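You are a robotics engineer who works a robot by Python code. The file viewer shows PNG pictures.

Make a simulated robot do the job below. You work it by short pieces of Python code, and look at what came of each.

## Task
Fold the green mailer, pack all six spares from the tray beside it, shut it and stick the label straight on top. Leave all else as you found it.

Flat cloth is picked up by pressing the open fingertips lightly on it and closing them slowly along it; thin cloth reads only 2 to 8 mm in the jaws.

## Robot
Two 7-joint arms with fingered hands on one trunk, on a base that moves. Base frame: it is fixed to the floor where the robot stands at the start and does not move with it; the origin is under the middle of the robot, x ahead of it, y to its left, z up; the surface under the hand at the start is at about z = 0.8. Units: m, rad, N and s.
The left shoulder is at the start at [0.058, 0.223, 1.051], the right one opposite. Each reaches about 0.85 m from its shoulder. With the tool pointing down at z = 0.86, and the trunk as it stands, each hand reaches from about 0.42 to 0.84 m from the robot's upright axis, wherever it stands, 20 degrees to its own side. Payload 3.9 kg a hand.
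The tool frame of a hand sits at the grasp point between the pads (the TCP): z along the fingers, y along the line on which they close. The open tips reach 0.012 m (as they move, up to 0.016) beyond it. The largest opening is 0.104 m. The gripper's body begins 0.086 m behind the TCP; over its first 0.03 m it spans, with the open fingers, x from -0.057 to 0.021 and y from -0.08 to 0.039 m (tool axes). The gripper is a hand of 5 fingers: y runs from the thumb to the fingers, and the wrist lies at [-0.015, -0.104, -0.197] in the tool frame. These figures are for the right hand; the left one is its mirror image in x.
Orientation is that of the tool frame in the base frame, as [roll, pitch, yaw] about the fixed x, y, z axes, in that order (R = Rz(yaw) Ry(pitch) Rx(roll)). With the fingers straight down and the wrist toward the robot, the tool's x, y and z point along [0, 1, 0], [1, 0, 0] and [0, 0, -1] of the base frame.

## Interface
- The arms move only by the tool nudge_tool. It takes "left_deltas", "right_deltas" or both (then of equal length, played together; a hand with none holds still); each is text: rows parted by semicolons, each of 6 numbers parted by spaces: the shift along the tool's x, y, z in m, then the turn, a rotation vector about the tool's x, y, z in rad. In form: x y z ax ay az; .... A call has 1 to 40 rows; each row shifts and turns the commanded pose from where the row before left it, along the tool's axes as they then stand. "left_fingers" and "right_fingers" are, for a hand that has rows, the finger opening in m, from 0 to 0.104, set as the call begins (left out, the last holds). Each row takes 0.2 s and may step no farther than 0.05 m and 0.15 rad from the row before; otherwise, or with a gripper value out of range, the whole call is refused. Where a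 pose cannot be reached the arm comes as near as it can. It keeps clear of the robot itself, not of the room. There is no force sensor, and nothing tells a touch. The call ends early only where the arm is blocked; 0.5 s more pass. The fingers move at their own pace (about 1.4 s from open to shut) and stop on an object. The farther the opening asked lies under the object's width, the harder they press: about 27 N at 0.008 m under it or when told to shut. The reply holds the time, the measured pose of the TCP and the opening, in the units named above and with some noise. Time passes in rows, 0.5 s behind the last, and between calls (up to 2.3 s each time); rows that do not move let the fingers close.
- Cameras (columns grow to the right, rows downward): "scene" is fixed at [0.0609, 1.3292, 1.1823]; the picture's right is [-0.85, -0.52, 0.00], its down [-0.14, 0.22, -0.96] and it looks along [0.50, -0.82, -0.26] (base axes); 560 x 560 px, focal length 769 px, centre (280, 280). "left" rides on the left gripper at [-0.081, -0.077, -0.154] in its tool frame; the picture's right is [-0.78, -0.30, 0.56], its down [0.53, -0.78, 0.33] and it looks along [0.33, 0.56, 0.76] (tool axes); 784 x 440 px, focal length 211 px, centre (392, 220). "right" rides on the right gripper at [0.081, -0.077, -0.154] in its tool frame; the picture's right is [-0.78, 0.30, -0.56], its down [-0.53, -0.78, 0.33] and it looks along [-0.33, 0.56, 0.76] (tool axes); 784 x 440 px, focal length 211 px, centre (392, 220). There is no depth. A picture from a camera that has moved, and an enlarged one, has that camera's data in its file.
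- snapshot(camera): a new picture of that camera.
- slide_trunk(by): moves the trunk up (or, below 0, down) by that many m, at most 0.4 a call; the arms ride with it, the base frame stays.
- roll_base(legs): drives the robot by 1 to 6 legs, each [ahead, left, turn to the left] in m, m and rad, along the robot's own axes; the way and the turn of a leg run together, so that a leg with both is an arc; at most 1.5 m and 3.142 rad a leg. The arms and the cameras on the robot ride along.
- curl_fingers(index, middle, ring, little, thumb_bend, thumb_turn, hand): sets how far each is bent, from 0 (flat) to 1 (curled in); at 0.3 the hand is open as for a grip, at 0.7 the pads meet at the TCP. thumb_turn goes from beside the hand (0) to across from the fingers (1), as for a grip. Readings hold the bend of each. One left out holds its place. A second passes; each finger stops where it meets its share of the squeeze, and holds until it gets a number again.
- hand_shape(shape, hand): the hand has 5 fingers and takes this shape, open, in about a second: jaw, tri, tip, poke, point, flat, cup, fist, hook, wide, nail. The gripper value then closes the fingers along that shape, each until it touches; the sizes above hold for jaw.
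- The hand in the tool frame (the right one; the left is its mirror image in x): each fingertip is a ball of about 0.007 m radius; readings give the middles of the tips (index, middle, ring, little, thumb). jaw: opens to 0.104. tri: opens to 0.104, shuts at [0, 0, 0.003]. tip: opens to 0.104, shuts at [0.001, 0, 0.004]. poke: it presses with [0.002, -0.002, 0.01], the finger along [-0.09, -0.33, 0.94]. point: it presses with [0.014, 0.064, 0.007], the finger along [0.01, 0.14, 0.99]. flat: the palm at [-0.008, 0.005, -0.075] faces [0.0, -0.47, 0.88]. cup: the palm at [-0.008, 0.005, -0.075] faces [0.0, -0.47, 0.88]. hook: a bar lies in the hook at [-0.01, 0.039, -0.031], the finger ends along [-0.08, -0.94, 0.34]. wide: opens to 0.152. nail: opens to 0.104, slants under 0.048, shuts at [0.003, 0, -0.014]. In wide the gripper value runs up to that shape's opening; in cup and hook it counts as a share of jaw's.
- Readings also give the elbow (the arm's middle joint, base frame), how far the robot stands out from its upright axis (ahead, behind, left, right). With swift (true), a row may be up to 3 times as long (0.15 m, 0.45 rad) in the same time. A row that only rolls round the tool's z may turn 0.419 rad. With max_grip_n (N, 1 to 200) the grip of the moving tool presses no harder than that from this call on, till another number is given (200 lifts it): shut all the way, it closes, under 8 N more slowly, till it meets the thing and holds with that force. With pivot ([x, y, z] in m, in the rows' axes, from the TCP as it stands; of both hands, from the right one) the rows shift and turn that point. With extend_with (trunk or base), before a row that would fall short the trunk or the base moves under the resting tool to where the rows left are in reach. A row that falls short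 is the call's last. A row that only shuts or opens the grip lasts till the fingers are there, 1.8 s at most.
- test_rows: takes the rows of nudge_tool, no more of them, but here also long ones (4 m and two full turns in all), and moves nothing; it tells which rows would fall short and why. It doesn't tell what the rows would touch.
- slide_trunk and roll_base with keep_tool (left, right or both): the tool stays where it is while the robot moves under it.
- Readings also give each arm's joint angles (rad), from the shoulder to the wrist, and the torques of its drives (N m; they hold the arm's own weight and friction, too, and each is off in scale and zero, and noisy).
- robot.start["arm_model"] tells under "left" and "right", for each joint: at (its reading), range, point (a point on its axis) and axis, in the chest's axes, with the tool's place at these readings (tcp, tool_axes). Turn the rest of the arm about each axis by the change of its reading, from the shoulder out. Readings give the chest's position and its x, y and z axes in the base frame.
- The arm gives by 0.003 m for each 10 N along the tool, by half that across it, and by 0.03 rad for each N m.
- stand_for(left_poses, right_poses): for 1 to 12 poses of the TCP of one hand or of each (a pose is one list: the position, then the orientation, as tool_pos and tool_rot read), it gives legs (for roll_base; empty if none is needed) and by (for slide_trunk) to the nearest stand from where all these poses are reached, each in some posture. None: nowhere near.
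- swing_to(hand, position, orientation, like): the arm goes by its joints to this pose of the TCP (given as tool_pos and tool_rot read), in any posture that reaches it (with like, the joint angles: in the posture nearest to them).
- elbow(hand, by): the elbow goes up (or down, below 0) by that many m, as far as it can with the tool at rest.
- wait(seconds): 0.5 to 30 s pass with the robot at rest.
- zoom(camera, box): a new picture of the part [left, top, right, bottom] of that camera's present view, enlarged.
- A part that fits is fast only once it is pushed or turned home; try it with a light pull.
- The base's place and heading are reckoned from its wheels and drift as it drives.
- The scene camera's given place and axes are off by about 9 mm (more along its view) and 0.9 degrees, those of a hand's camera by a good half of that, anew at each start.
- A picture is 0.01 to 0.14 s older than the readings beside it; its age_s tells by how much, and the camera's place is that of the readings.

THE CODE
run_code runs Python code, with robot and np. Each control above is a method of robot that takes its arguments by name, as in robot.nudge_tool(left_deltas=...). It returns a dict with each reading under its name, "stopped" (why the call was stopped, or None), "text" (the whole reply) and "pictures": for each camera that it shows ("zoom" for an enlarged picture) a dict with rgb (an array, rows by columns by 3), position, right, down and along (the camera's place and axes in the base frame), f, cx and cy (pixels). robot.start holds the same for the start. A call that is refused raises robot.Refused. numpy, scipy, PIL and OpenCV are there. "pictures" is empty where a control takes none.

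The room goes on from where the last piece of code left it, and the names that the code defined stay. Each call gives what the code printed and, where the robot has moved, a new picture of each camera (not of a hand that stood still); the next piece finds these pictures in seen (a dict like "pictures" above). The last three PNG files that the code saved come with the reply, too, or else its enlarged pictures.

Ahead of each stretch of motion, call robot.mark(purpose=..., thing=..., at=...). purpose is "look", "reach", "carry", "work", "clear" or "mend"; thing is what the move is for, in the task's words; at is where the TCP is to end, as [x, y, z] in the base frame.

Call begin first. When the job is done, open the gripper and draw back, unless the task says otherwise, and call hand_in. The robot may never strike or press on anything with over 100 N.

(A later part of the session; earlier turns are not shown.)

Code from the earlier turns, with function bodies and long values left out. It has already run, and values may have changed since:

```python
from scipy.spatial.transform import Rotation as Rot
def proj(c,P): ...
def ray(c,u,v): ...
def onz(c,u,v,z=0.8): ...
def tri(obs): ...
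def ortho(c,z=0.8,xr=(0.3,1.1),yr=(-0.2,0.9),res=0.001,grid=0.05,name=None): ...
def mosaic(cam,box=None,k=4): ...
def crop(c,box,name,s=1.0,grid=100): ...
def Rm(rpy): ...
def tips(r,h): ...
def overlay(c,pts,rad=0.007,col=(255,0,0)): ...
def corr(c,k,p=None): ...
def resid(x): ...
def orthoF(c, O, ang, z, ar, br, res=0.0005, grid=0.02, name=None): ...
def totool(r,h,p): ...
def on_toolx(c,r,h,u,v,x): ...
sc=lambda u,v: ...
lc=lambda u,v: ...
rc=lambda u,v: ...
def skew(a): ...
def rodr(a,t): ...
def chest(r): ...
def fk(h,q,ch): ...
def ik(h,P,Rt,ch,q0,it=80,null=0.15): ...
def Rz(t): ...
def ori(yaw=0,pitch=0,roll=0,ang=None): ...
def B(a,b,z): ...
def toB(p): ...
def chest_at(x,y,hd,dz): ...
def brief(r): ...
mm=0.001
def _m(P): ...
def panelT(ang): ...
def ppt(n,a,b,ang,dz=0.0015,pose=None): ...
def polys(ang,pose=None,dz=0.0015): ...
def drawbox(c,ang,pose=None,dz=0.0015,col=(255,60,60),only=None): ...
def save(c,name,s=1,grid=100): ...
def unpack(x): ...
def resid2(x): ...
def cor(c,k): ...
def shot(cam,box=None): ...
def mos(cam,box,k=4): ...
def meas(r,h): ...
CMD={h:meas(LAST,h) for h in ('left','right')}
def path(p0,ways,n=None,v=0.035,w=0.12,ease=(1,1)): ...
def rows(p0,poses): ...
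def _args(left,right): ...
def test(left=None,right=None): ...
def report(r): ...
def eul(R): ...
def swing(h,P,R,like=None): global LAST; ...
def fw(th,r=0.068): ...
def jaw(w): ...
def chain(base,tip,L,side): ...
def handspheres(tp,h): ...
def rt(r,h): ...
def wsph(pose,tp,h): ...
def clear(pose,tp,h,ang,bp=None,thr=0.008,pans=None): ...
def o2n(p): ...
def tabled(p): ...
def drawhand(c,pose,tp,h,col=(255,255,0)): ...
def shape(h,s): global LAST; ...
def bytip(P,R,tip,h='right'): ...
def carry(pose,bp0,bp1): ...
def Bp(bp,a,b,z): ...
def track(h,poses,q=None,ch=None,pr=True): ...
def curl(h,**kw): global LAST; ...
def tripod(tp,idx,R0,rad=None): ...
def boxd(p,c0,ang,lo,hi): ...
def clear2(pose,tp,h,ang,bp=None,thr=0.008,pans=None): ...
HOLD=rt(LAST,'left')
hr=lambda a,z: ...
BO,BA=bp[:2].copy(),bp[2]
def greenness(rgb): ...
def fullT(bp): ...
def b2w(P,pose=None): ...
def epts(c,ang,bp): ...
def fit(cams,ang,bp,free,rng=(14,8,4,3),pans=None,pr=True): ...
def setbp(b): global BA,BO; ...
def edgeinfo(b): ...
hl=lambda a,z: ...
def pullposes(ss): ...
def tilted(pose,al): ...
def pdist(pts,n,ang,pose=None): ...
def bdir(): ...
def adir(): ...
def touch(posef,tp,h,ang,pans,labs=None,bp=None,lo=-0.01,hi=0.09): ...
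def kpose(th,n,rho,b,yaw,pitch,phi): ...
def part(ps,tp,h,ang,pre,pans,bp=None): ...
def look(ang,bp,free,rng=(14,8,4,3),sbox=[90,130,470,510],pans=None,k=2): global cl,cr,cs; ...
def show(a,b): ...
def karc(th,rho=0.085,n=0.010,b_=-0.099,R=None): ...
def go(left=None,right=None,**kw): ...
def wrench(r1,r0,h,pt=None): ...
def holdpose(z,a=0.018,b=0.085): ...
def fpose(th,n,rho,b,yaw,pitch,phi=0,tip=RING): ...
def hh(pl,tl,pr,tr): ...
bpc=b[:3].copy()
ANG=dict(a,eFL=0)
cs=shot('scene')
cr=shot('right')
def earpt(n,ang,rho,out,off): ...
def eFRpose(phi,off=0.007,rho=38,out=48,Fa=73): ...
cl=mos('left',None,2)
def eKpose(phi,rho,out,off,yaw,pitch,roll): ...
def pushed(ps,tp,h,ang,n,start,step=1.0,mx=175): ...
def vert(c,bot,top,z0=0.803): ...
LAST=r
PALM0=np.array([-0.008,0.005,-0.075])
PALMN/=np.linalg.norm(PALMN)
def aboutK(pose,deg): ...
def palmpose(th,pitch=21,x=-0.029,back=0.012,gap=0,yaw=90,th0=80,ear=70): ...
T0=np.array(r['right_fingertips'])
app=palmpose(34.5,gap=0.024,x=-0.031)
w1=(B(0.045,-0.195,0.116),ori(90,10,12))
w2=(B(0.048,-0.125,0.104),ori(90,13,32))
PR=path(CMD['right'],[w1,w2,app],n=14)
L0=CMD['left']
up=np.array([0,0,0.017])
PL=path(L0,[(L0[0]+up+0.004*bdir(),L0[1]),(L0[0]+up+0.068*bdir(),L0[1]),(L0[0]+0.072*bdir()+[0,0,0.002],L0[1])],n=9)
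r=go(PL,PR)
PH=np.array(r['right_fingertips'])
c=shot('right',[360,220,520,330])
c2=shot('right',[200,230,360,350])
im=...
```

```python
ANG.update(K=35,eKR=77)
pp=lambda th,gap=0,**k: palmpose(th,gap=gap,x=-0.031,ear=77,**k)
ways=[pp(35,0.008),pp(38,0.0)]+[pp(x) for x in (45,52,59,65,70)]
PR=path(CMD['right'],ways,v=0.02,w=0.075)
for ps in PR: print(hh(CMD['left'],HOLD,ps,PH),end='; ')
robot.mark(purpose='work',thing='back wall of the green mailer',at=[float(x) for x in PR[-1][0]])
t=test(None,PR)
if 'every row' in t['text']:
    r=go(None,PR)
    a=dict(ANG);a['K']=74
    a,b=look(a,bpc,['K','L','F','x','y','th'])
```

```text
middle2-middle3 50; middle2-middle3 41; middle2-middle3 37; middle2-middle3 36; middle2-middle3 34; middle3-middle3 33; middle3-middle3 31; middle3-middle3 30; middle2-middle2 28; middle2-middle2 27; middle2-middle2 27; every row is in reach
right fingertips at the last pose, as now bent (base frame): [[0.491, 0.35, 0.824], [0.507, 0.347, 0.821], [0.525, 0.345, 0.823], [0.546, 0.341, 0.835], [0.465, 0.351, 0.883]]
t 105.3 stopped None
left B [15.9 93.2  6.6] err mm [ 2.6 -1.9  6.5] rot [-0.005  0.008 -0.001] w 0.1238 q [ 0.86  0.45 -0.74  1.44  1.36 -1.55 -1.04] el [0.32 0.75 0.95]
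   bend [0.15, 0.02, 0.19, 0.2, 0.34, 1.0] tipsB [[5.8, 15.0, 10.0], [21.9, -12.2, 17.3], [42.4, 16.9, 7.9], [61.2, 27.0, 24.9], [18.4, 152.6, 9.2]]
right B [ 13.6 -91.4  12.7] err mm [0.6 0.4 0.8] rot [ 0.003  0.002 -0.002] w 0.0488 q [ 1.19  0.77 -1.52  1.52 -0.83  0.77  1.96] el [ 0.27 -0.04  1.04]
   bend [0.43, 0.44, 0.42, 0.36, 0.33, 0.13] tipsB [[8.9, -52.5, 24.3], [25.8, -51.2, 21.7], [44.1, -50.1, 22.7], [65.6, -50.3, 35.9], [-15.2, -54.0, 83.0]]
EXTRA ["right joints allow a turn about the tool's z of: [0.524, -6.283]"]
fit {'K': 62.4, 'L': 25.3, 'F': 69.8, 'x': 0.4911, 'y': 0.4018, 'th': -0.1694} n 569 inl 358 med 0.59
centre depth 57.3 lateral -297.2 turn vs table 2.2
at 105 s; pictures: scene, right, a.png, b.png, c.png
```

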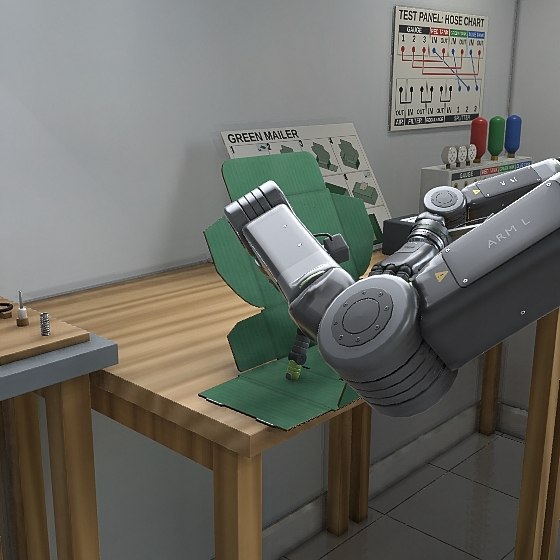

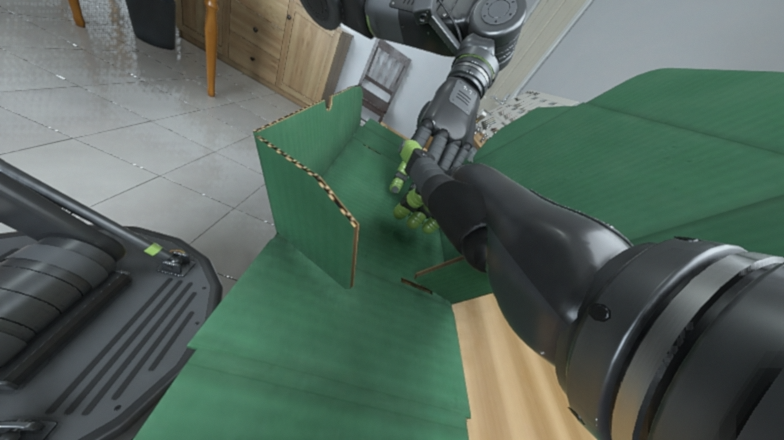

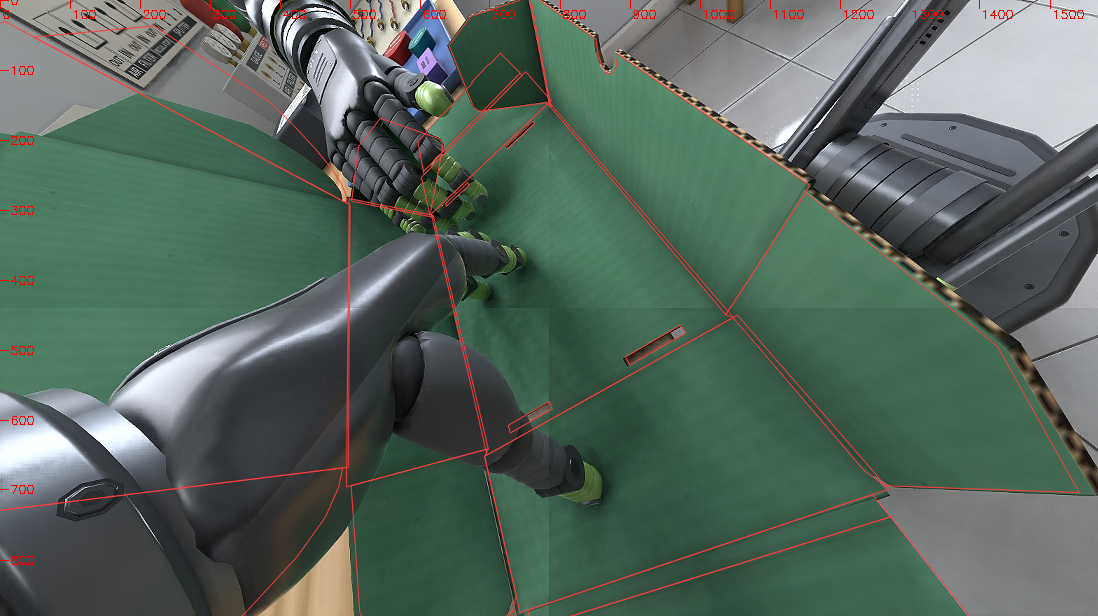

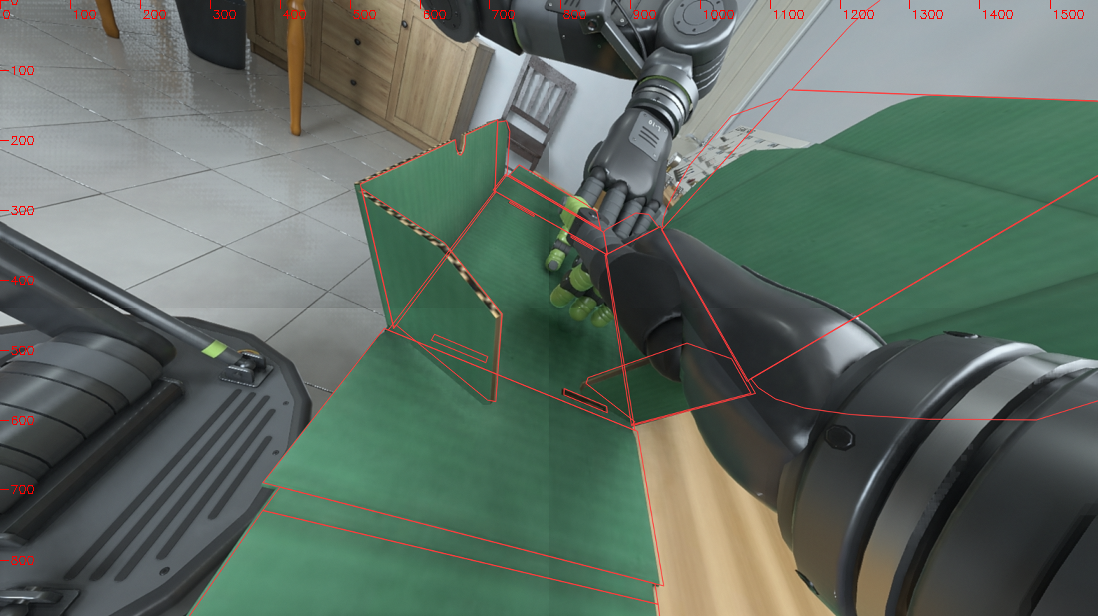

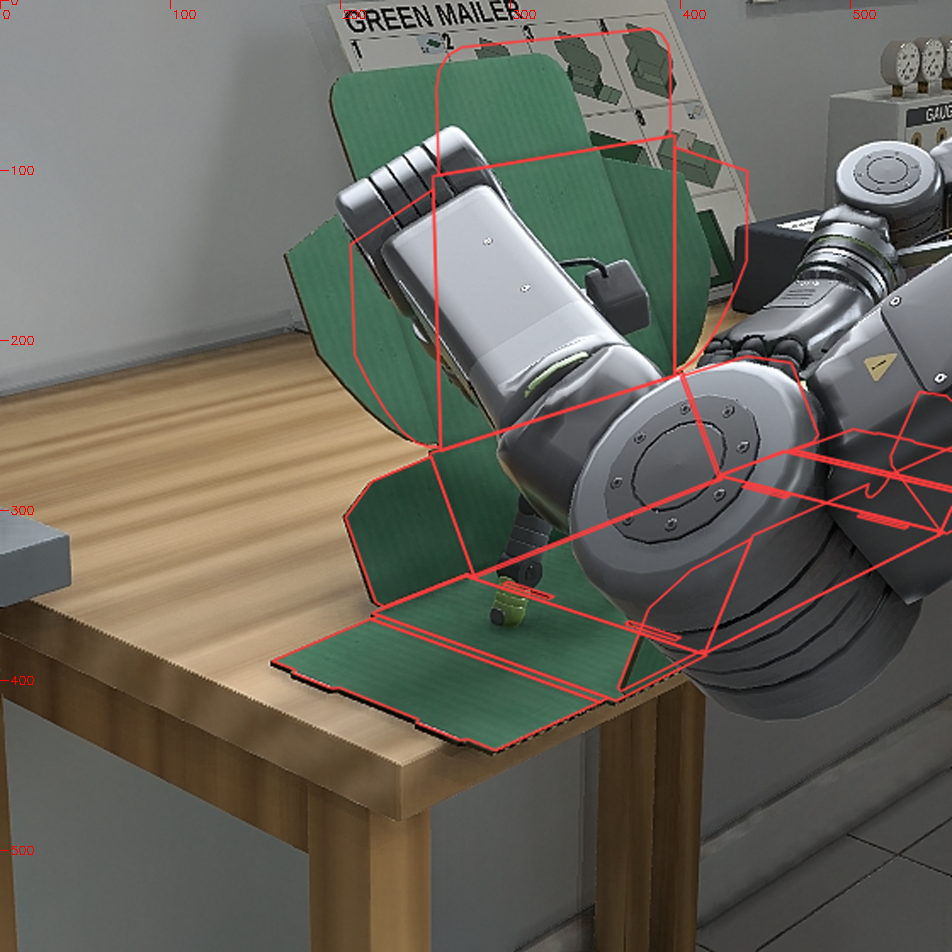

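```python
a=dict(ANG);a['K']=62.4;a['L']=0
a,b=fit([cl,cr,cs],a,bpc,['K','L','x','y','th'],rng=(6,4,3))
ANG.update(K=a['K'],L=a['L'])
P,R=meas(LAST,'right')
for nm,pt in (('hinge',(145.2,-115.5)),('corner',(142.3,-162)),('mid',(135.6,-175)),('tip',(129,-187.5))):
    t=R.T@(ppt('eKR',*pt,ANG,dz=0)-P);print(nm,(t*1000).round(1),'above palm plane',round((t-PALM0)@PALMN*1000,1))
c=shot('right',[380,200,540,320]);save(drawbox(c,ANG,dz=0,only=['eKR','K']),'a.png',1.5,50)
```

```text
fit {'K': 63.8, 'L': 0.2, 'x': 0.4911, 'y': 0.4022, 'th': -0.1683} n 765 inl 512 med 0.53
hinge [-82.8   0.7 -70.2] above palm plane 6.3
corner [-38.4  -5.5 -83. ] above palm plane -2.1
mid [-24.4  -9.2 -81.3] above palm plane 1.2
tip [-10.8 -12.9 -79.5] above palm plane 4.4
at 105 s; pictures: a.png
```

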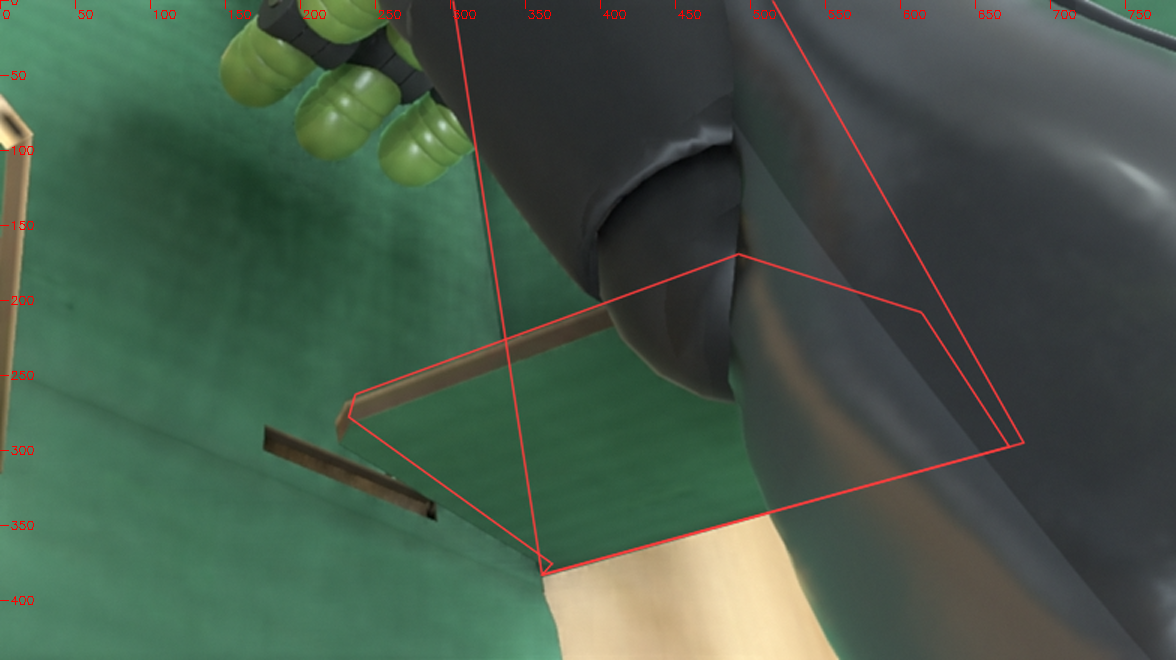

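```python
CP=np.array([-0.0384,-0.0055,-0.083])
def holdR(th,pitch,roll,dz=0):
    a=dict(ANG);a['K']=th
    ps=bytip(ppt('eKR',142.3,-162,a,dz=0),ori(90,pitch,roll),CP);return (ps[0]+[0,0,dz],ps[1])
for p in (19,20,21,22):
    ps=holdR(81,p,3);print(p,(toB(ps[0]+PH@ps[1].T)*1000).round(1).tolist())
ps=holdR(81,20.3,3,-0.0035)
PR=path(CMD['right'],[holdR(70,20.7,7.5),holdR(76,20.5,5),holdR(80,20.3,3.3),ps],v=0.006,w=0.04)
print(len(PR),hh(CMD['left'],HOLD,ps,PH))
robot.mark(purpose='work',thing='back wall of the green mailer',at=[float(x) for x in PR[-1][0]])
tq0=np.array(LAST['right_joint torques'])
r=go(None,PR)
print(np.array(r['right_joint torques'])-tq0)
a=dict(ANG);a['K']=79
a,b=look(a,bpc,['K','L','F','x','y','th'],rng=(10,6,4,3))
```

```text
19 [[-7.6, -55.3, 8.5], [9.5, -53.7, 8.0], [27.5, -52.2, 11.2], [46.8, -52.1, 26.5], [-38.9, -55.5, 63.7]]
20 [[-7.6, -54.1, 9.8], [9.5, -52.6, 9.3], [27.5, -51.1, 12.5], [46.8, -51.3, 27.8], [-38.9, -55.4, 64.9]]
21 [[-7.6, -53.0, 11.0], [9.5, -51.5, 10.6], [27.5, -50.1, 13.9], [46.8, -50.5, 29.1], [-38.9, -55.2, 66.1]]
22 [[-7.6, -52.0, 12.3], [9.5, -50.4, 11.9], [27.5, -49.0, 15.2], [46.8, -49.8, 30.4], [-38.9, -55.1, 67.4]]
6 middle3-middle2 23
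t 106.9 stopped None
left B [15.8 93.2  6.6] err mm [ 2.5 -2.   6.5] rot [-0.007  0.011 -0.001] w 0.124 q [ 0.86  0.45 -0.74  1.44  1.36 -1.55 -1.04] el [0.32 0.75 0.95]
   bend [0.15, 0.02, 0.19, 0.2, 0.2, 1.0] tipsB [[5.7, 15.0, 10.1], [21.8, -12.2, 17.6], [42.3, 16.9, 8.2], [61.0, 27.0, 25.1], [17.3, 154.1, 9.2]]
right B [ -0.3 -93.7   0.8] err mm [ 0.5 -0.9  4.8] rot [-0.005 -0.008 -0.002] w 0.0488 q [ 1.16  0.82 -1.54  1.64 -0.92  0.64  1.91] el [ 0.25 -0.05  1.04]
   bend [0.43, 0.44, 0.42, 0.36, 0.33, 0.13] tipsB [[-7.1, -54.8, 11.6], [10.0, -53.2, 11.2], [28.0, -51.8, 14.6], [47.5, -51.7, 30.6], [-38.9, -56.5, 66.4]]
EXTRA ["right joints allow a turn about the tool's z of: [0.349, -6.283]"]
[-4.31 -0.25 -2.23 -0.15 -0.4   0.37  0.04]
fit {'K': 78.5, 'L': 0.8, 'F': 69.3, 'x': 0.4916, 'y': 0.4015, 'th': -0.1669} n 742 inl 547 med 0.55
centre depth 57.9 lateral -297.4 turn vs table 2.3
at 107 s; pictures: scene, right, a.png, b.png, c.png
```

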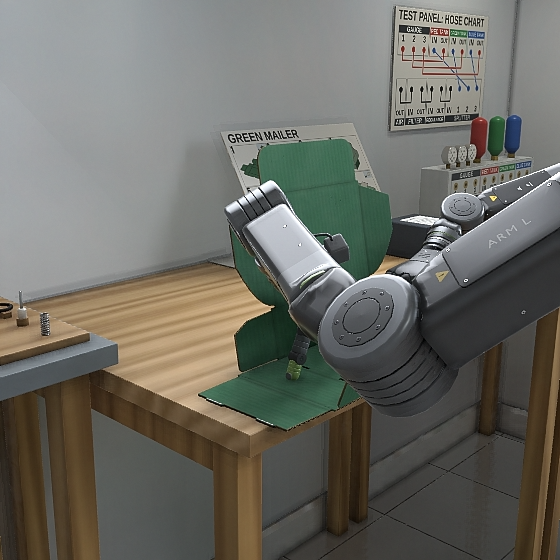

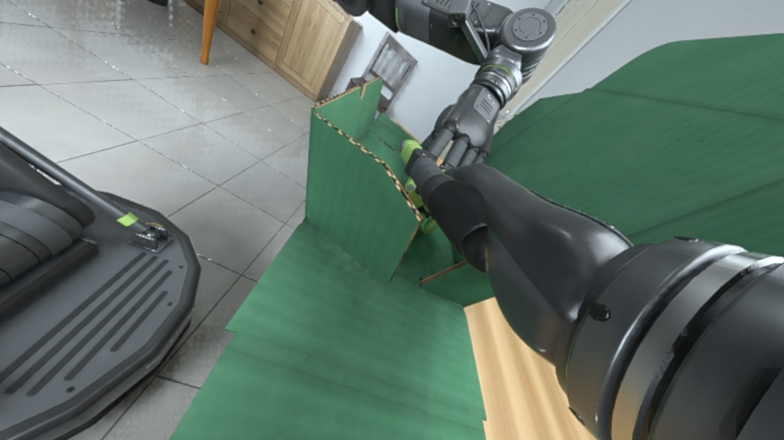

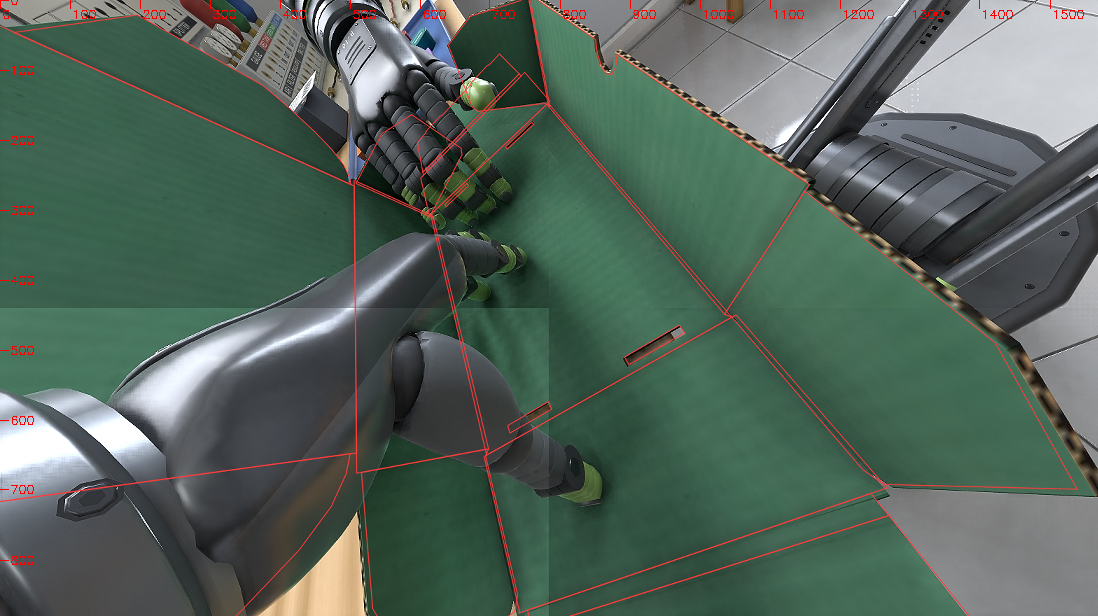

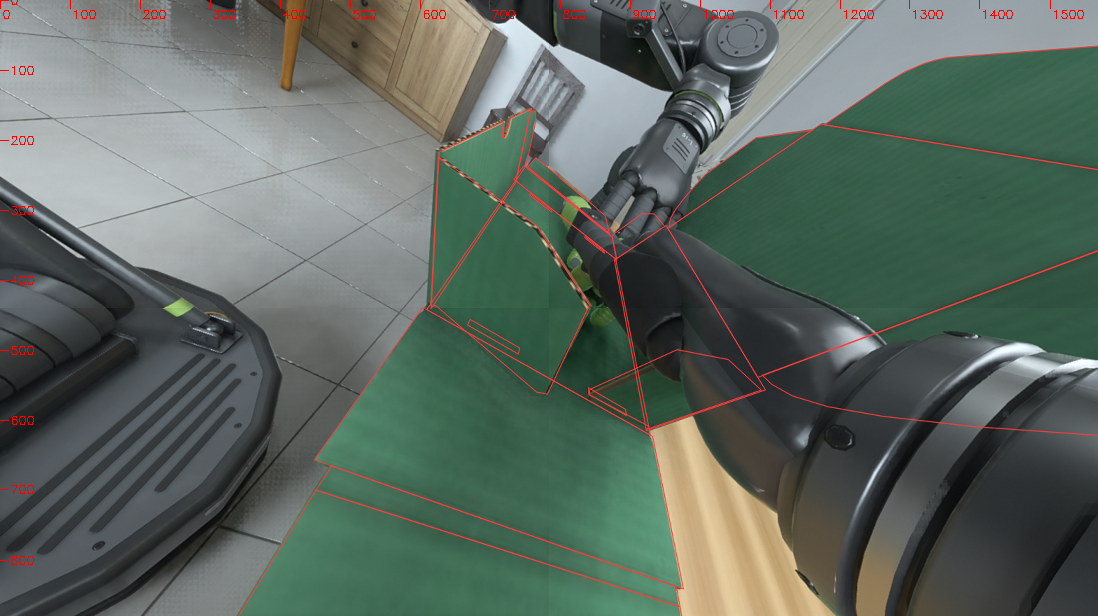

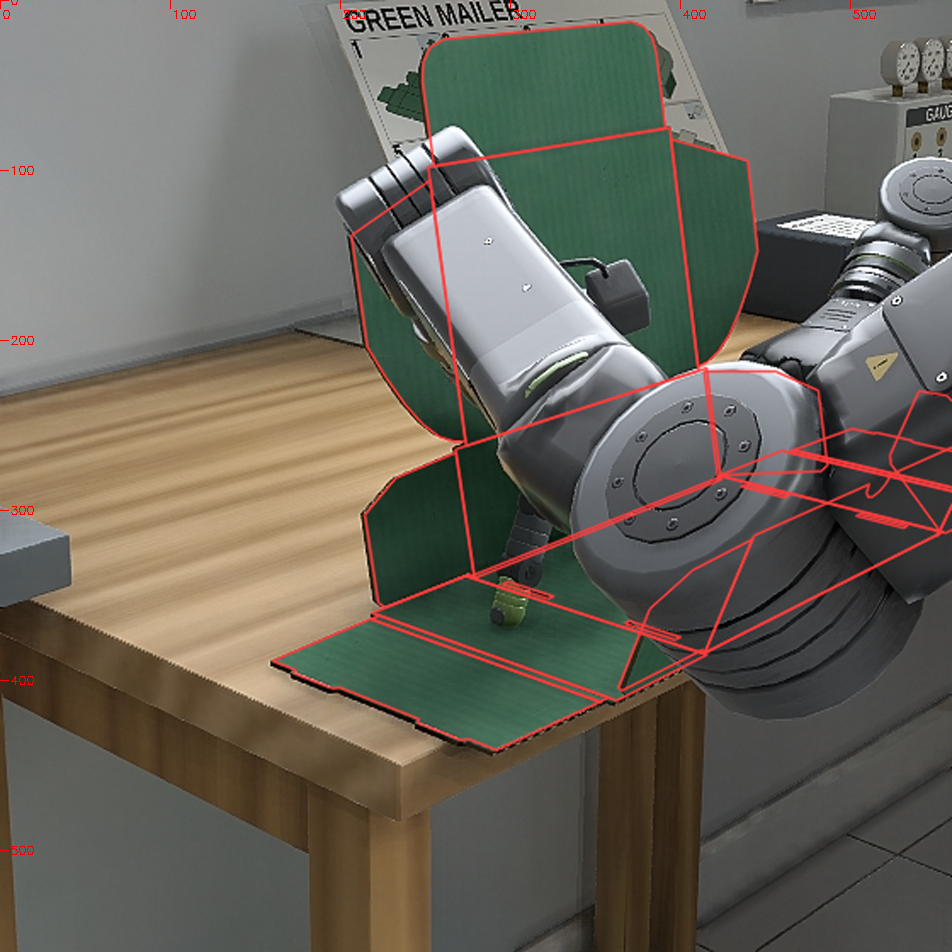

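```python
ANG.update(K=78.5,L=0.5,F=69.5,eFL=-3,eKL=0)
bpc=np.array([0.4914,0.4020,-0.168]);setbp(bpc)
JL=jaw(0.045)
def LP(a,b,z,yaw,pitch,roll=0,tp=None,i=0):
    tp=JL if tp is None else tp
    return bytip(B(a*mm,b*mm,z*mm),ori(yaw,pitch,roll),tp[i],'left')
def simear(PL,tp,ang,n,h='left',thr=0.008,other=None):
    a=dict(ang);last=a.get(n,0);act=False
    for ps in PL:
        p,rad,l=wsph(ps,tp,h)
        for x in np.arange(last,178,1.0):
            a[n]=x;d,s=pdist(p,n,a);d=d-rad
            if d.min()>0: break
        last=x
        t=toB(ps[0]+ps[1]@(tp[0]*([-1,1,1] if h=='left' else 1)))*1000
        print(t.round(0),n,x,l[d.argmin()],int(s[d.argmin()]),'%.1f'%(d.min()*1000),[q for q in clear2(ps,tp,h,a,thr=thr) if not q.startswith(n)],'' if other is None else (hh(ps,tp,*other) if h=='left' else hh(*other,ps,tp)))
    return a
RH=(meas(LAST,'right'),PH)
W1=[LP(10,95,60,-90,8),LP(40,190,72,-82,18),LP(80,212,58,-76,23),LP(103,192,46,-74,25)]
W2=[LP(100,168,45,-74,25),LP(70,166,45,-73,25),LP(42,152,46,-68,25),LP(24,125,47,-60,25),LP(22,98,47,-52,25),LP(32,76,46,-45,25)]
PL=path(CMD['left'],W1+W2,v=0.012,w=0.05)
a1=simear(PL,JL,ANG,'eKL',other=RH);track('left',PL)
```

```text
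[ 6. 68.  2.] eKL 0.0 palm 1 36.4 ['base:index3+ -7.8', 'SL:thumb3+ -5.1', 'table:middle3 -6.9'] middle1-ring2 74
[ 6. 71. 15.] eKL 0.0 palm 1 43.4 ['base:middle3+ 3.7', 'SL:thumb3+ 6.3', 'table:middle3 6.4'] middle1-middle2 80
[ 7. 75. 30.] eKL 0.0 little3 1 42.7 [] middle1-middle1 87
[ 8. 81. 43.] eKL 0.0 little3 1 38.9 [] middle1-middle1 96
[ 9. 87. 53.] eKL 0.0 little3 1 34.8 [] middle1-middle1 106
[10. 93. 59.] eKL 0.0 little3 1 30.5 [] middle2-middle1 116
[ 11. 101.  62.] eKL 0.0 little3 1 26.0 [] middle2-middle1 125
[ 13. 111.  64.] eKL 0.0 little3 1 22.7 [] middle2-middle1 137
[ 15. 123.  65.] eKL 0.0 little3 1 21.9 [] middle2-middle1 150
[ 18. 136.  67.] eKL 0.0 little3 1 20.9 [] middle2-middle1 164
[ 22. 150.  68.] eKL 0.0 little3 1 19.9 [] middle2-middle1 179
[ 26. 163.  70.] eKL 0.0 little3 1 20.3 [] middle2-middle1 193
[ 30. 175.  71.] eKL 0.0 ring3 1 19.8 [] middle2-middle1 207
[ 36. 185.  72.] eKL 0.0 ring3 1 18.7 [] middle2-ring2 218
[ 43. 192.  72.] eKL 0.0 ring3 1 18.5 [] index2-middle1 226
[ 52. 199.  70.] eKL 0.0 ring3 1 19.1 [] index2-ring2 234
[ 64. 206.  65.] eKL 0.0 middle3 1 17.0 [] index2-ring2 241
[ 75. 211.  60.] eKL 0.0 index3 1 18.6 [] index2-ring2 247
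[ 84. 212.  56.] eKL 0.0 index3 1 16.4 [] index2-ring2 249
[ 95. 205.  50.] eKL 0.0 index3 -1 10.2 [] index2-ring2 245
[102. 195.  46.] eKL 0.0 index3 -1 7.5 [] index2-little3 237
[103. 183.  45.] eKL 0.0 index2 -1 6.7 [] index2-little3 225
[102. 170.  45.] eKL 0.0 index2 -1 2.7 [] index2-little3 212
[ 95. 168.  45.] eKL 6.0 index2 -1 0.7 [] index2-little3 209
[ 82. 167.  45.] eKL 20.0 index2 -1 0.3 [] index2-ring2 205
[ 69. 166.  45.] eKL 34.0 index2 -1 0.7 [] index2-ring2 201
[ 59. 162.  45.] eKL 45.0 index2 -1 0.6 [] index2-ring2 196
[ 49. 157.  46.] eKL 56.0 index2 -1 0.8 [] index2-ring2 189
[ 40. 151.  46.] eKL 65.0 index2 -1 0.0 [] index2-ring2 183
[ 33. 142.  47.] eKL 76.0 index2 -1 0.9 [] index2-ring2 174
[ 27. 133.  47.] eKL 86.0 index2 -1 0.6 [] index2-ring2 164
[ 24. 123.  47.] eKL 95.0 index2 -1 0.9 [] index2-middle2 155
[ 21. 113.  47.] eKL 103.0 index2 -1 0.6 [] index2-middle2 146
[ 21. 104.  47.] eKL 111.0 index2 -1 0.6 [] index2-middle2 136
[23. 95. 47.] eKL 121.0 middle2 -1 0.8 [] index2-middle2 127
[27. 86. 47.] eKL 130.0 middle2 -1 0.0 [] index3-ring2 119
[30. 79. 46.] eKL 138.0 middle2 -1 0.4 [] index3-ring2 112
[32. 76. 46.] eKL 142.0 middle2 -1 0.6 [] index3-ring2 109
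left ik err 0.0000 margin 0.49 q [ 0.37  0.69 -0.48  1.93  1.12 -0.79 -0.38] elbow [0.19 0.83 0.91] wrist [0.43 0.65 0.97]
at 107 s; pictures: none, as the robot has not moved
```

```python
JL=jaw(0.02)
def simear(PL,tp,ang,n,h='left',thr=0.008,other=None):
    a=dict(ang);last=a.get(n,0)
    for ps in PL:
        p,rad,l=wsph(ps,tp,h)
        for x in np.arange(last,178,1.0):
            a[n]=x;d,s=pdist(p,n,a);d=d-rad
            if d.min()>0: break
        last=x;i=d.argmin()
        R,t=panelT(a)[n];Rw,tw=fullT(np.r_[BO,BA]);q=((p[i]-tw)@Rw-t)@R*1000
        t=toB(ps[0]+ps[1]@(tp[0]*([-1,1,1] if h=='left' else 1)))*1000
        print(t.round(0),n,x,l[i],int(s[i]),'%.1f'%(d.min()*1000),'at',(np.abs(q[:2])-([76.3,115.5] if n[0]=='e' else 0)).round(0),[q for q in clear2(ps,tp,h,a,thr=thr) if not q.startswith(n)],'' if other is None else (hh(ps,tp,*other) if h=='left' else hh(*other,ps,tp)))
    return a
W1=[LP(8,100,35,-90,6),LP(25,170,45,-84,20),LP(75,218,38,-78,30),LP(104,200,32,-76,33)]
W2=[LP(102,170,32,-76,33),LP(70,168,32,-75,33),LP(44,154,32,-71,33),LP(27,128,33,-64,33),LP(25,102,33,-58,33),LP(36,78,33,-52,32)]
PL=path(CMD['left'],W1+W2,v=0.014,w=0.06)
a1=simear(PL,JL,ANG,'eKL');track('left',PL)
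```

```text
[ 7. 81.  3.] eKL 0.0 palm 1 36.5 at [ 95. -18.] ['base:middle3+ -7.8', 'SL:thumb3+ -4.1', 'table:middle3 -5.4'] 
[ 7. 86. 17.] eKL 0.0 little3 1 33.4 at [ 27. -32.] ['base:middle3+ 6.0', 'SL:thumb3+ 7.0'] 
[ 7. 94. 30.] eKL 0.0 little3 1 28.6 at [ 40. -24.] [] 
[  8. 102.  36.] eKL 0.0 little3 1 23.6 at [ 47. -13.] [] 
[ 10. 114.  38.] eKL 0.0 little3 1 19.7 at [50.  0.] [] 
[ 12. 128.  41.] eKL 0.0 little3 1 17.8 at [53. 16.] [] 
[ 16. 143.  43.] eKL 0.0 little3 1 15.0 at [55. 33.] [] 
[ 20. 158.  44.] eKL 0.0 little3 1 11.2 at [57. 50.] [] 
[ 25. 170.  45.] eKL 0.0 little3 1 6.4 at [59. 64.] [] 
[ 33. 182.  45.] eKL 0.0 little3 1 3.7 at [60. 77.] [] 
[ 42. 195.  44.] eKL 0.0 ring3 1 5.1 at [55. 80.] [] 
[ 54. 206.  42.] eKL 0.0 ring2 1 10.9 at [60. 90.] [] 
[ 65. 214.  40.] eKL 0.0 middle2 1 14.8 at [54. 95.] [] 
[ 76. 218.  38.] eKL 0.0 middle2 -1 20.0 at [ 55. 100.] [] 
[ 91. 214.  35.] eKL 0.0 index2 -1 16.1 at [51. 96.] [] 
[102. 204.  32.] eKL 0.0 index2 -1 12.3 at [55. 88.] ['table:thumb3 6.4'] 
[105. 190.  32.] eKL 0.0 index2 -1 7.8 at [55. 74.] ['table:thumb3 6.0'] 
[104. 173.  32.] eKL 0.0 index2 -1 4.5 at [63. 59.] ['table:thumb3 6.0'] 
[ 98. 170.  32.] eKL 3.0 index2 -1 0.8 at [66. 56.] ['table:thumb3 6.0'] 
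[ 83. 169.  32.] eKL 19.0 index2 -1 0.9 at [63. 56.] ['SL:thumb3+ 7.1', 'RL:thumb3+ 6.0', 'IL:thumb3+ 5.6', 'table:thumb3 6.0'] 
[ 68. 167.  32.] eKL 33.0 index2 -1 0.5 at [60. 58.] ['SL:thumb3+ 5.8', 'RL:thumb3+ 3.4', 'IL:thumb3+ 3.3', 'table:thumb3 6.0'] 
[ 55. 162.  32.] eKL 46.0 index2 -1 0.6 at [58. 59.] ['SL:thumb3+ 3.5', 'RL:thumb3+ 3.3', 'IL:thumb3+ 4.0', 'table:thumb3 6.0'] 
[ 44. 154.  32.] eKL 59.0 index2 -1 0.9 at [39. 54.] ['SL:thumb3+ 3.3', 'RL:thumb3+ 4.7', 'IL:thumb3+ 7.5', 'table:thumb3 6.0'] 
[ 35. 144.  32.] eKL 72.0 index2 -1 0.7 at [38. 56.] ['SL:thumb3+ 3.7', 'table:thumb3 6.4'] 
[ 28. 132.  33.] eKL 85.0 index2 -1 0.2 at [37. 57.] ['SL:thumb3+ 4.3', 'table:thumb3 7.0'] 
[ 25. 119.  33.] eKL 98.0 index2 -1 0.6 at [36. 58.] ['SL:thumb3+ 4.3', 'table:thumb3 7.0'] 
[ 24. 105.  33.] eKL 112.0 middle2 -1 0.2 at [40. 43.] ['SL:thumb3+ 4.3', 'table:thumb3 7.0'] 
[28. 92. 33.] eKL 129.0 middle2 -1 0.5 at [41. 43.] ['base:thumb3+ 4.6', 'SL:thumb3+ 4.5', 'table:thumb3 7.2'] 
[33. 82. 33.] eKL 145.0 ring2 -1 0.4 at [47. 27.] ['base:thumb3+ 4.7', 'SL:thumb3+ 7.4', 'table:thumb3 7.4'] 
[36. 78. 33.] eKL 154.0 ring2 -1 0.5 at [47. 28.] ['base:thumb3+ 4.8', 'K:little3+ 6.8', 'table:thumb3 7.5'] 
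left ik err 0.0000 margin 0.47 q [ 0.33  0.56 -0.35  1.77  1.41 -0.85 -0.82] elbow [0.19 0.79 0.88] wrist [0.46 0.67 0.94]
at 107 s; pictures: none, as the robot has not moved
```

```python
W1=[LP(6,102,35,-90,6),LP(18,175,45,-84,20),LP(70,222,40,-78,30),LP(105,200,35,-76,33)]
W2=[LP(104,170,34,-76,33),LP(70,168,34,-75,33),LP(44,154,34,-71,33),LP(27,128,35,-64,33),LP(24,104,35,-58,33),LP(29,90,35,-55,33)]
PK=path(CMD['left'],W1+W2,v=0.03,w=0.1)
a1=simear(PK,JL,ANG,'eKL');print(len(PK))
A2=dict(ANG);A2['eKL']=77
W3=[LP(2,135,37,-62,33),LP(-35,205,40,-62,33),LP(-85,222,38,-50,33),LP(-120,195,35,-38,33),LP(-122,158,34,-32,33)]
W4=[LP(-102,153,34,-34,33),LP(-72,148,34,-48,33),LP(-50,134,36,-62,33),LP(-38,116,37,-74,33),LP(-36,100,38,-82,33)]
PF=path(W2[-1],W3+W4,v=0.014,w=0.06)
a2=simear(PF,JL,A2,'eFL');track('left',PK+PF)
```

```text
[ 6. 83.  9.] eKL 0.0 little3 1 35.7 at [ 18. -36.] ['base:middle3+ -2.5', 'SL:thumb3+ -0.4', 'table:middle3 0.2'] 
[ 6. 94. 29.] eKL 0.0 little3 1 29.1 at [ 40. -23.] [] 
[  6. 113.  38.] eKL 0.0 little3 1 22.9 at [48. -1.] [] 
[  9. 142.  42.] eKL 0.0 little3 1 20.9 at [53. 31.] [] 
[ 16. 170.  45.] eKL 0.0 little3 1 15.2 at [57. 63.] [] 
[ 31. 194.  45.] eKL 0.0 little3 1 13.3 at [59. 90.] [] 
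[ 56. 216.  42.] eKL 0.0 middle2 1 19.0 at [54. 97.] [] 
[ 82. 220.  38.] eKL 0.0 index2 1 22.3 at [ 53. 103.] [] 
[105. 200.  35.] eKL 0.0 index2 -1 11.6 at [54. 83.] [] 
[104. 170.  34.] eKL 0.0 index2 -1 4.4 at [65. 56.] [] 
[ 76. 169.  34.] eKL 25.0 index2 -1 0.2 at [64. 57.] ['RL:thumb3+ 5.6', 'IL:thumb3+ 5.3'] 
[ 49. 158.  34.] eKL 53.0 index2 -1 0.5 at [58. 60.] ['SL:thumb3+ 5.3', 'RL:thumb3+ 5.5', 'IL:thumb3+ 7.7'] 
[ 32. 139.  35.] eKL 78.0 index2 -1 0.4 at [39. 57.] ['SL:thumb3+ 6.0'] 
[ 24. 117.  35.] eKL 100.0 index2 -1 0.6 at [38. 60.] ['SL:thumb3+ 6.3'] 
[25. 99. 35.] eKL 119.0 middle2 -1 0.6 at [42. 43.] ['SL:thumb3+ 6.3'] 
[29. 90. 35.] eKL 131.0 middle2 -1 0.5 at [43. 43.] ['base:thumb3+ 6.3', 'SL:thumb3+ 6.3'] 
16
[26. 95. 35.] eFL -3.0 camera 1 52.4 at [128.  92.] ['base:thumb3+ 7.3', 'eKL:thumb3+ -8.2', 'SL:thumb3+ 6.6'] 
[ 20. 106.  36.] eFL -3.0 camera 1 60.2 at [130. 106.] ['eKL:ring3+ -7.9', 'SL:thumb3+ 7.0'] 
[ 12. 118.  36.] eFL -3.0 thumb1 1 59.1 at [28. 65.] ['eKL:middle3+ -7.2', 'SL:thumb3+ 7.6'] 
[  5. 130.  37.] eFL -3.0 thumb1 1 55.6 at [30. 79.] ['eKL:middle2- -7.2'] 
[ -2. 142.  37.] eFL -3.0 thumb1 1 53.8 at [33. 92.] ['eKL:middle2- 3.3'] 
[ -8. 156.  38.] eFL -3.0 thumb2 1 51.6 at [10. 84.] [] 
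[-14. 170.  39.] eFL -3.0 thumb2 1 51.5 at [12. 98.] [] 
[-20. 183.  39.] eFL -3.0 thumb3 1 51.4 at [ 2. 93.] [] 
[-26. 195.  40.] eFL -3.0 thumb3 1 52.1 at [  5. 106.] [] 
[-34. 204.  40.] eFL -3.0 index3 1 50.3 at [21. 85.] [] 
[-43. 211.  40.] eFL -3.0 index3 1 44.9 at [24. 93.] [] 
[-55. 217.  39.] eFL -3.0 index3 1 38.2 at [ 28. 100.] [] 
[-70. 221.  39.] eFL -3.0 index3 1 32.3 at [ 33. 105.] [] 
[-83. 222.  38.] eFL -3.0 index3 1 28.2 at [ 37. 106.] [] 
[-95. 219.  37.] eFL -3.0 index2 1 22.0 at [ 55. 102.] [] 
[-107.  211.   36.] eFL -3.0 index2 -1 15.3 at [58. 95.] [] 
[-116.  202.   35.] eFL -3.0 index2 -1 12.1 at [61. 86.] [] 
[-121.  192.   35.] eFL -3.0 middle2 -1 7.7 at [57. 87.] [] 
[-123.  177.   34.] eFL -3.0 middle2 -1 0.2 at [57. 73.] [] 
[-123.  163.   34.] eFL 3.0 ring2 -1 0.3 at [57. 72.] [] 
[-118.  155.   34.] eFL 9.0 ring2 -1 0.6 at [60. 65.] [] 
[-102.  153.   34.] eFL 24.0 middle2 -1 0.1 at [66. 49.] [] 
[-93. 151.  34.] eFL 35.0 middle2 -1 0.1 at [67. 51.] [] 
[-85. 151.  34.] eFL 44.0 middle2 -1 0.8 at [64. 53.] [] 
[-79. 150.  34.] eFL 50.0 middle2 -1 0.5 at [62. 55.] [] 
[-73. 148.  34.] eFL 56.0 middle2 -1 0.8 at [59. 58.] [] 
[-67. 146.  34.] eFL 62.0 middle2 -1 1.0 at [57. 60.] ['SL:thumb3+ 5.7'] 
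[-61. 143.  35.] eFL 67.0 middle2 -1 0.1 at [56. 63.] ['SL:thumb3+ 6.0'] 
[-56. 139.  35.] eFL 73.0 index2 -1 0.3 at [39. 42.] ['SL:thumb3+ 6.7'] 
[-51. 135.  36.] eFL 80.0 index2 -1 0.5 at [38. 44.] ['SL:thumb3+ 7.2'] 
[-47. 131.  36.] eFL 86.0 index2 -1 0.5 at [37. 47.] ['SL:thumb3+ 7.6'] 
[-43. 126.  37.] eFL 92.0 index2 -1 0.6 at [36. 49.] ['SL:thumb3+ 7.8'] 
[-39. 120.  37.] eFL 98.0 index2 -1 0.8 at [35. 52.] ['eKL:little3- 7.1'] 
[-38. 114.  37.] eFL 104.0 index2 -1 0.7 at [35. 53.] ['eKL:little3- 0.8'] 
[-37. 108.  37.] eFL 110.0 index2 -1 0.4 at [35. 55.] ['eKL:little3+ 0.1'] 
[-36. 103.  38.] eFL 115.0 index3 -1 0.3 at [20. 51.] ['eKL:little3+ 5.6'] 
[-36. 100.  38.] eFL 118.0 index3 -1 0.8 at [20. 52.] [] 
left ik err 0.0000 margin 0.20 q [ 0.42  0.59 -0.3   1.58  1.82 -1.37 -1.28] elbow [0.21 0.8  0.9 ] wrist [0.5  0.72 0.94]
at 107 s; pictures: none, as the robot has not moved
```

```python
W2[-1]=LP(30,87,35,-54,33)
PK=path(CMD['left'],W1+W2,v=0.03,w=0.1)
W3=[LP(5,135,37,-58,33),LP(-35,200,40,-56,33),LP(-85,220,34,-48,36),LP(-117,195,25,-42,40),LP(-117,158,24,-40,40)]
W4=[LP(-95,154,28,-40,38),LP(-70,148,34,-43,34),LP(-50,134,36,-46,33),LP(-39,115,37,-48,33),LP(-38,96,38,-50,33)]
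PF=path(W2[-1],W3+W4,v=0.03,w=0.1)
a2=simear(path(W3[2],W3[3:]+W4,v=0.012),JL,A2,'eFL');track('left',PK+PF);print(len(PK),len(PF))
```

```text
[-91. 218.  32.] eFL -3.0 index2 1 21.7 at [ 49. 101.] [] 
[-101.  213.   29.] eFL -3.0 index2 -1 16.6 at [50. 97.] [] 
[-110.  205.   27.] eFL -3.0 index2 -1 13.4 at [51. 91.] [] 
[-116.  198.   25.] eFL -3.0 middle2 -1 12.2 at [47. 92.] [] 
[-118.  188.   25.] eFL -3.0 middle2 -1 4.2 at [47. 83.] [] 
[-118.  174.   24.] eFL 0.0 middle2 -1 0.9 at [55. 70.] [] 
[-117.  161.   24.] eFL 7.0 ring2 -1 0.2 at [55. 71.] [] 
[-114.  156.   24.] eFL 12.0 ring2 -1 0.9 at [59. 66.] [] 
[-99. 155.  27.] eFL 24.0 ring2 -1 0.1 at [56. 67.] [] 
[-88. 153.  30.] eFL 37.0 middle2 -1 0.5 at [62. 53.] [] 
[-76. 150.  33.] eFL 49.0 middle2 -1 0.4 at [60. 57.] [] 
[-66. 146.  35.] eFL 59.0 middle2 -1 0.2 at [58. 61.] ['SL:thumb3+ 6.3'] 
[-56. 139.  36.] eFL 72.0 index2 -1 0.1 at [39. 43.] ['SL:thumb3+ 6.7'] 
[-48. 131.  36.] eFL 85.0 index2 -1 0.4 at [37. 46.] ['SL:thumb3+ 7.5'] 
[-41. 121.  37.] eFL 97.0 index2 -1 0.4 at [35. 51.] [] 
[-38. 109.  37.] eFL 109.0 index3 -1 0.7 at [20. 48.] [] 
[-38. 100.  38.] eFL 118.0 index3 -1 0.3 at [21. 50.] [] 
[-38.  96.  38.] eFL 122.0 index3 -1 0.0 at [21. 52.] [] 
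left ik err 0.0000 margin 0.37 q [ 0.02  0.55 -0.11  2.03  1.37 -0.91 -0.82] elbow [0.11 0.8  0.87] wrist [0.38 0.7  0.94]
16 15
at 107 s; pictures: none, as the robot has not moved
```

```python
robot.mark(purpose='work',thing='back left ear of the green mailer',at=[float(x) for x in PK[-1][0]])
t=test(PK,None)
if 'every row' in t['text']:
    r=go(PK,None,left_fingers=0.02)
    print(r['left_fingertips'])
    a=dict(ANG);a['eKL']=135
    a,b=look(a,bpc,['K','L','F','x','y','th'],rng=(10,6,4,3))
```

```text
every row is in reach
left fingertips at the last pose, as now bent (base frame): [[0.554, 0.44, 0.88], [0.577, 0.433, 0.903], [0.586, 0.458, 0.877], [0.594, 0.483, 0.887], [0.511, 0.544, 0.797]]
t 110.8 stopped None
left B [ 26.1 103.3  29.9] err mm [ 0.7 -0.2  0.9] rot [-0.002  0.001 -0.002] w 0.0211 q [ 0.32  0.56 -0.31  1.76  1.48 -0.88 -0.89] el [0.18 0.8  0.88]
   bend [0.63, 0.62, 0.62, 0.62, 0.62, 1.0] tipsB [[30.8, 86.8, 36.1], [44.4, 96.5, 35.6], [57.3, 108.1, 39.5], [66.8, 120.8, 51.4], [18.2, 114.4, 17.9]]
right B [ -1.6 -91.4   1.7] err mm [-0.3  1.1  5.7] rot [-0.004 -0.014 -0.002] w 0.0488 q [ 1.16  0.82 -1.54  1.64 -0.92  0.64  1.91] el [ 0.25 -0.05  1.04]
   bend [0.43, 0.44, 0.42, 0.36, 0.33, 0.13] tipsB [[-8.3, -52.4, 12.4], [7.9, -51.8, 11.9], [26.8, -49.7, 15.7], [46.2, -49.7, 31.8], [-40.4, -53.9, 67.0]]
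EXTRA ["left joints allow a turn about the tool's z of: [2.793, -1.571]"]
[[-0.006, 0.0169, 0.0036], [0.0108, 0.0168, 0.0041], [0.028, 0.0174, -0.0001], [0.0432, 0.0201, -0.0126], [0.0002, -0.0179, 0.0026]]
fit {'K': 75.7, 'L': 2.5, 'F': 69.7, 'x': 0.4885, 'y': 0.4013, 'th': -0.1462} n 836 inl 510 med 0.73
centre depth 54.8 lateral -298.2 turn vs table 3.5
at 111 s; pictures: scene, left, a.png, b.png, c.png
```

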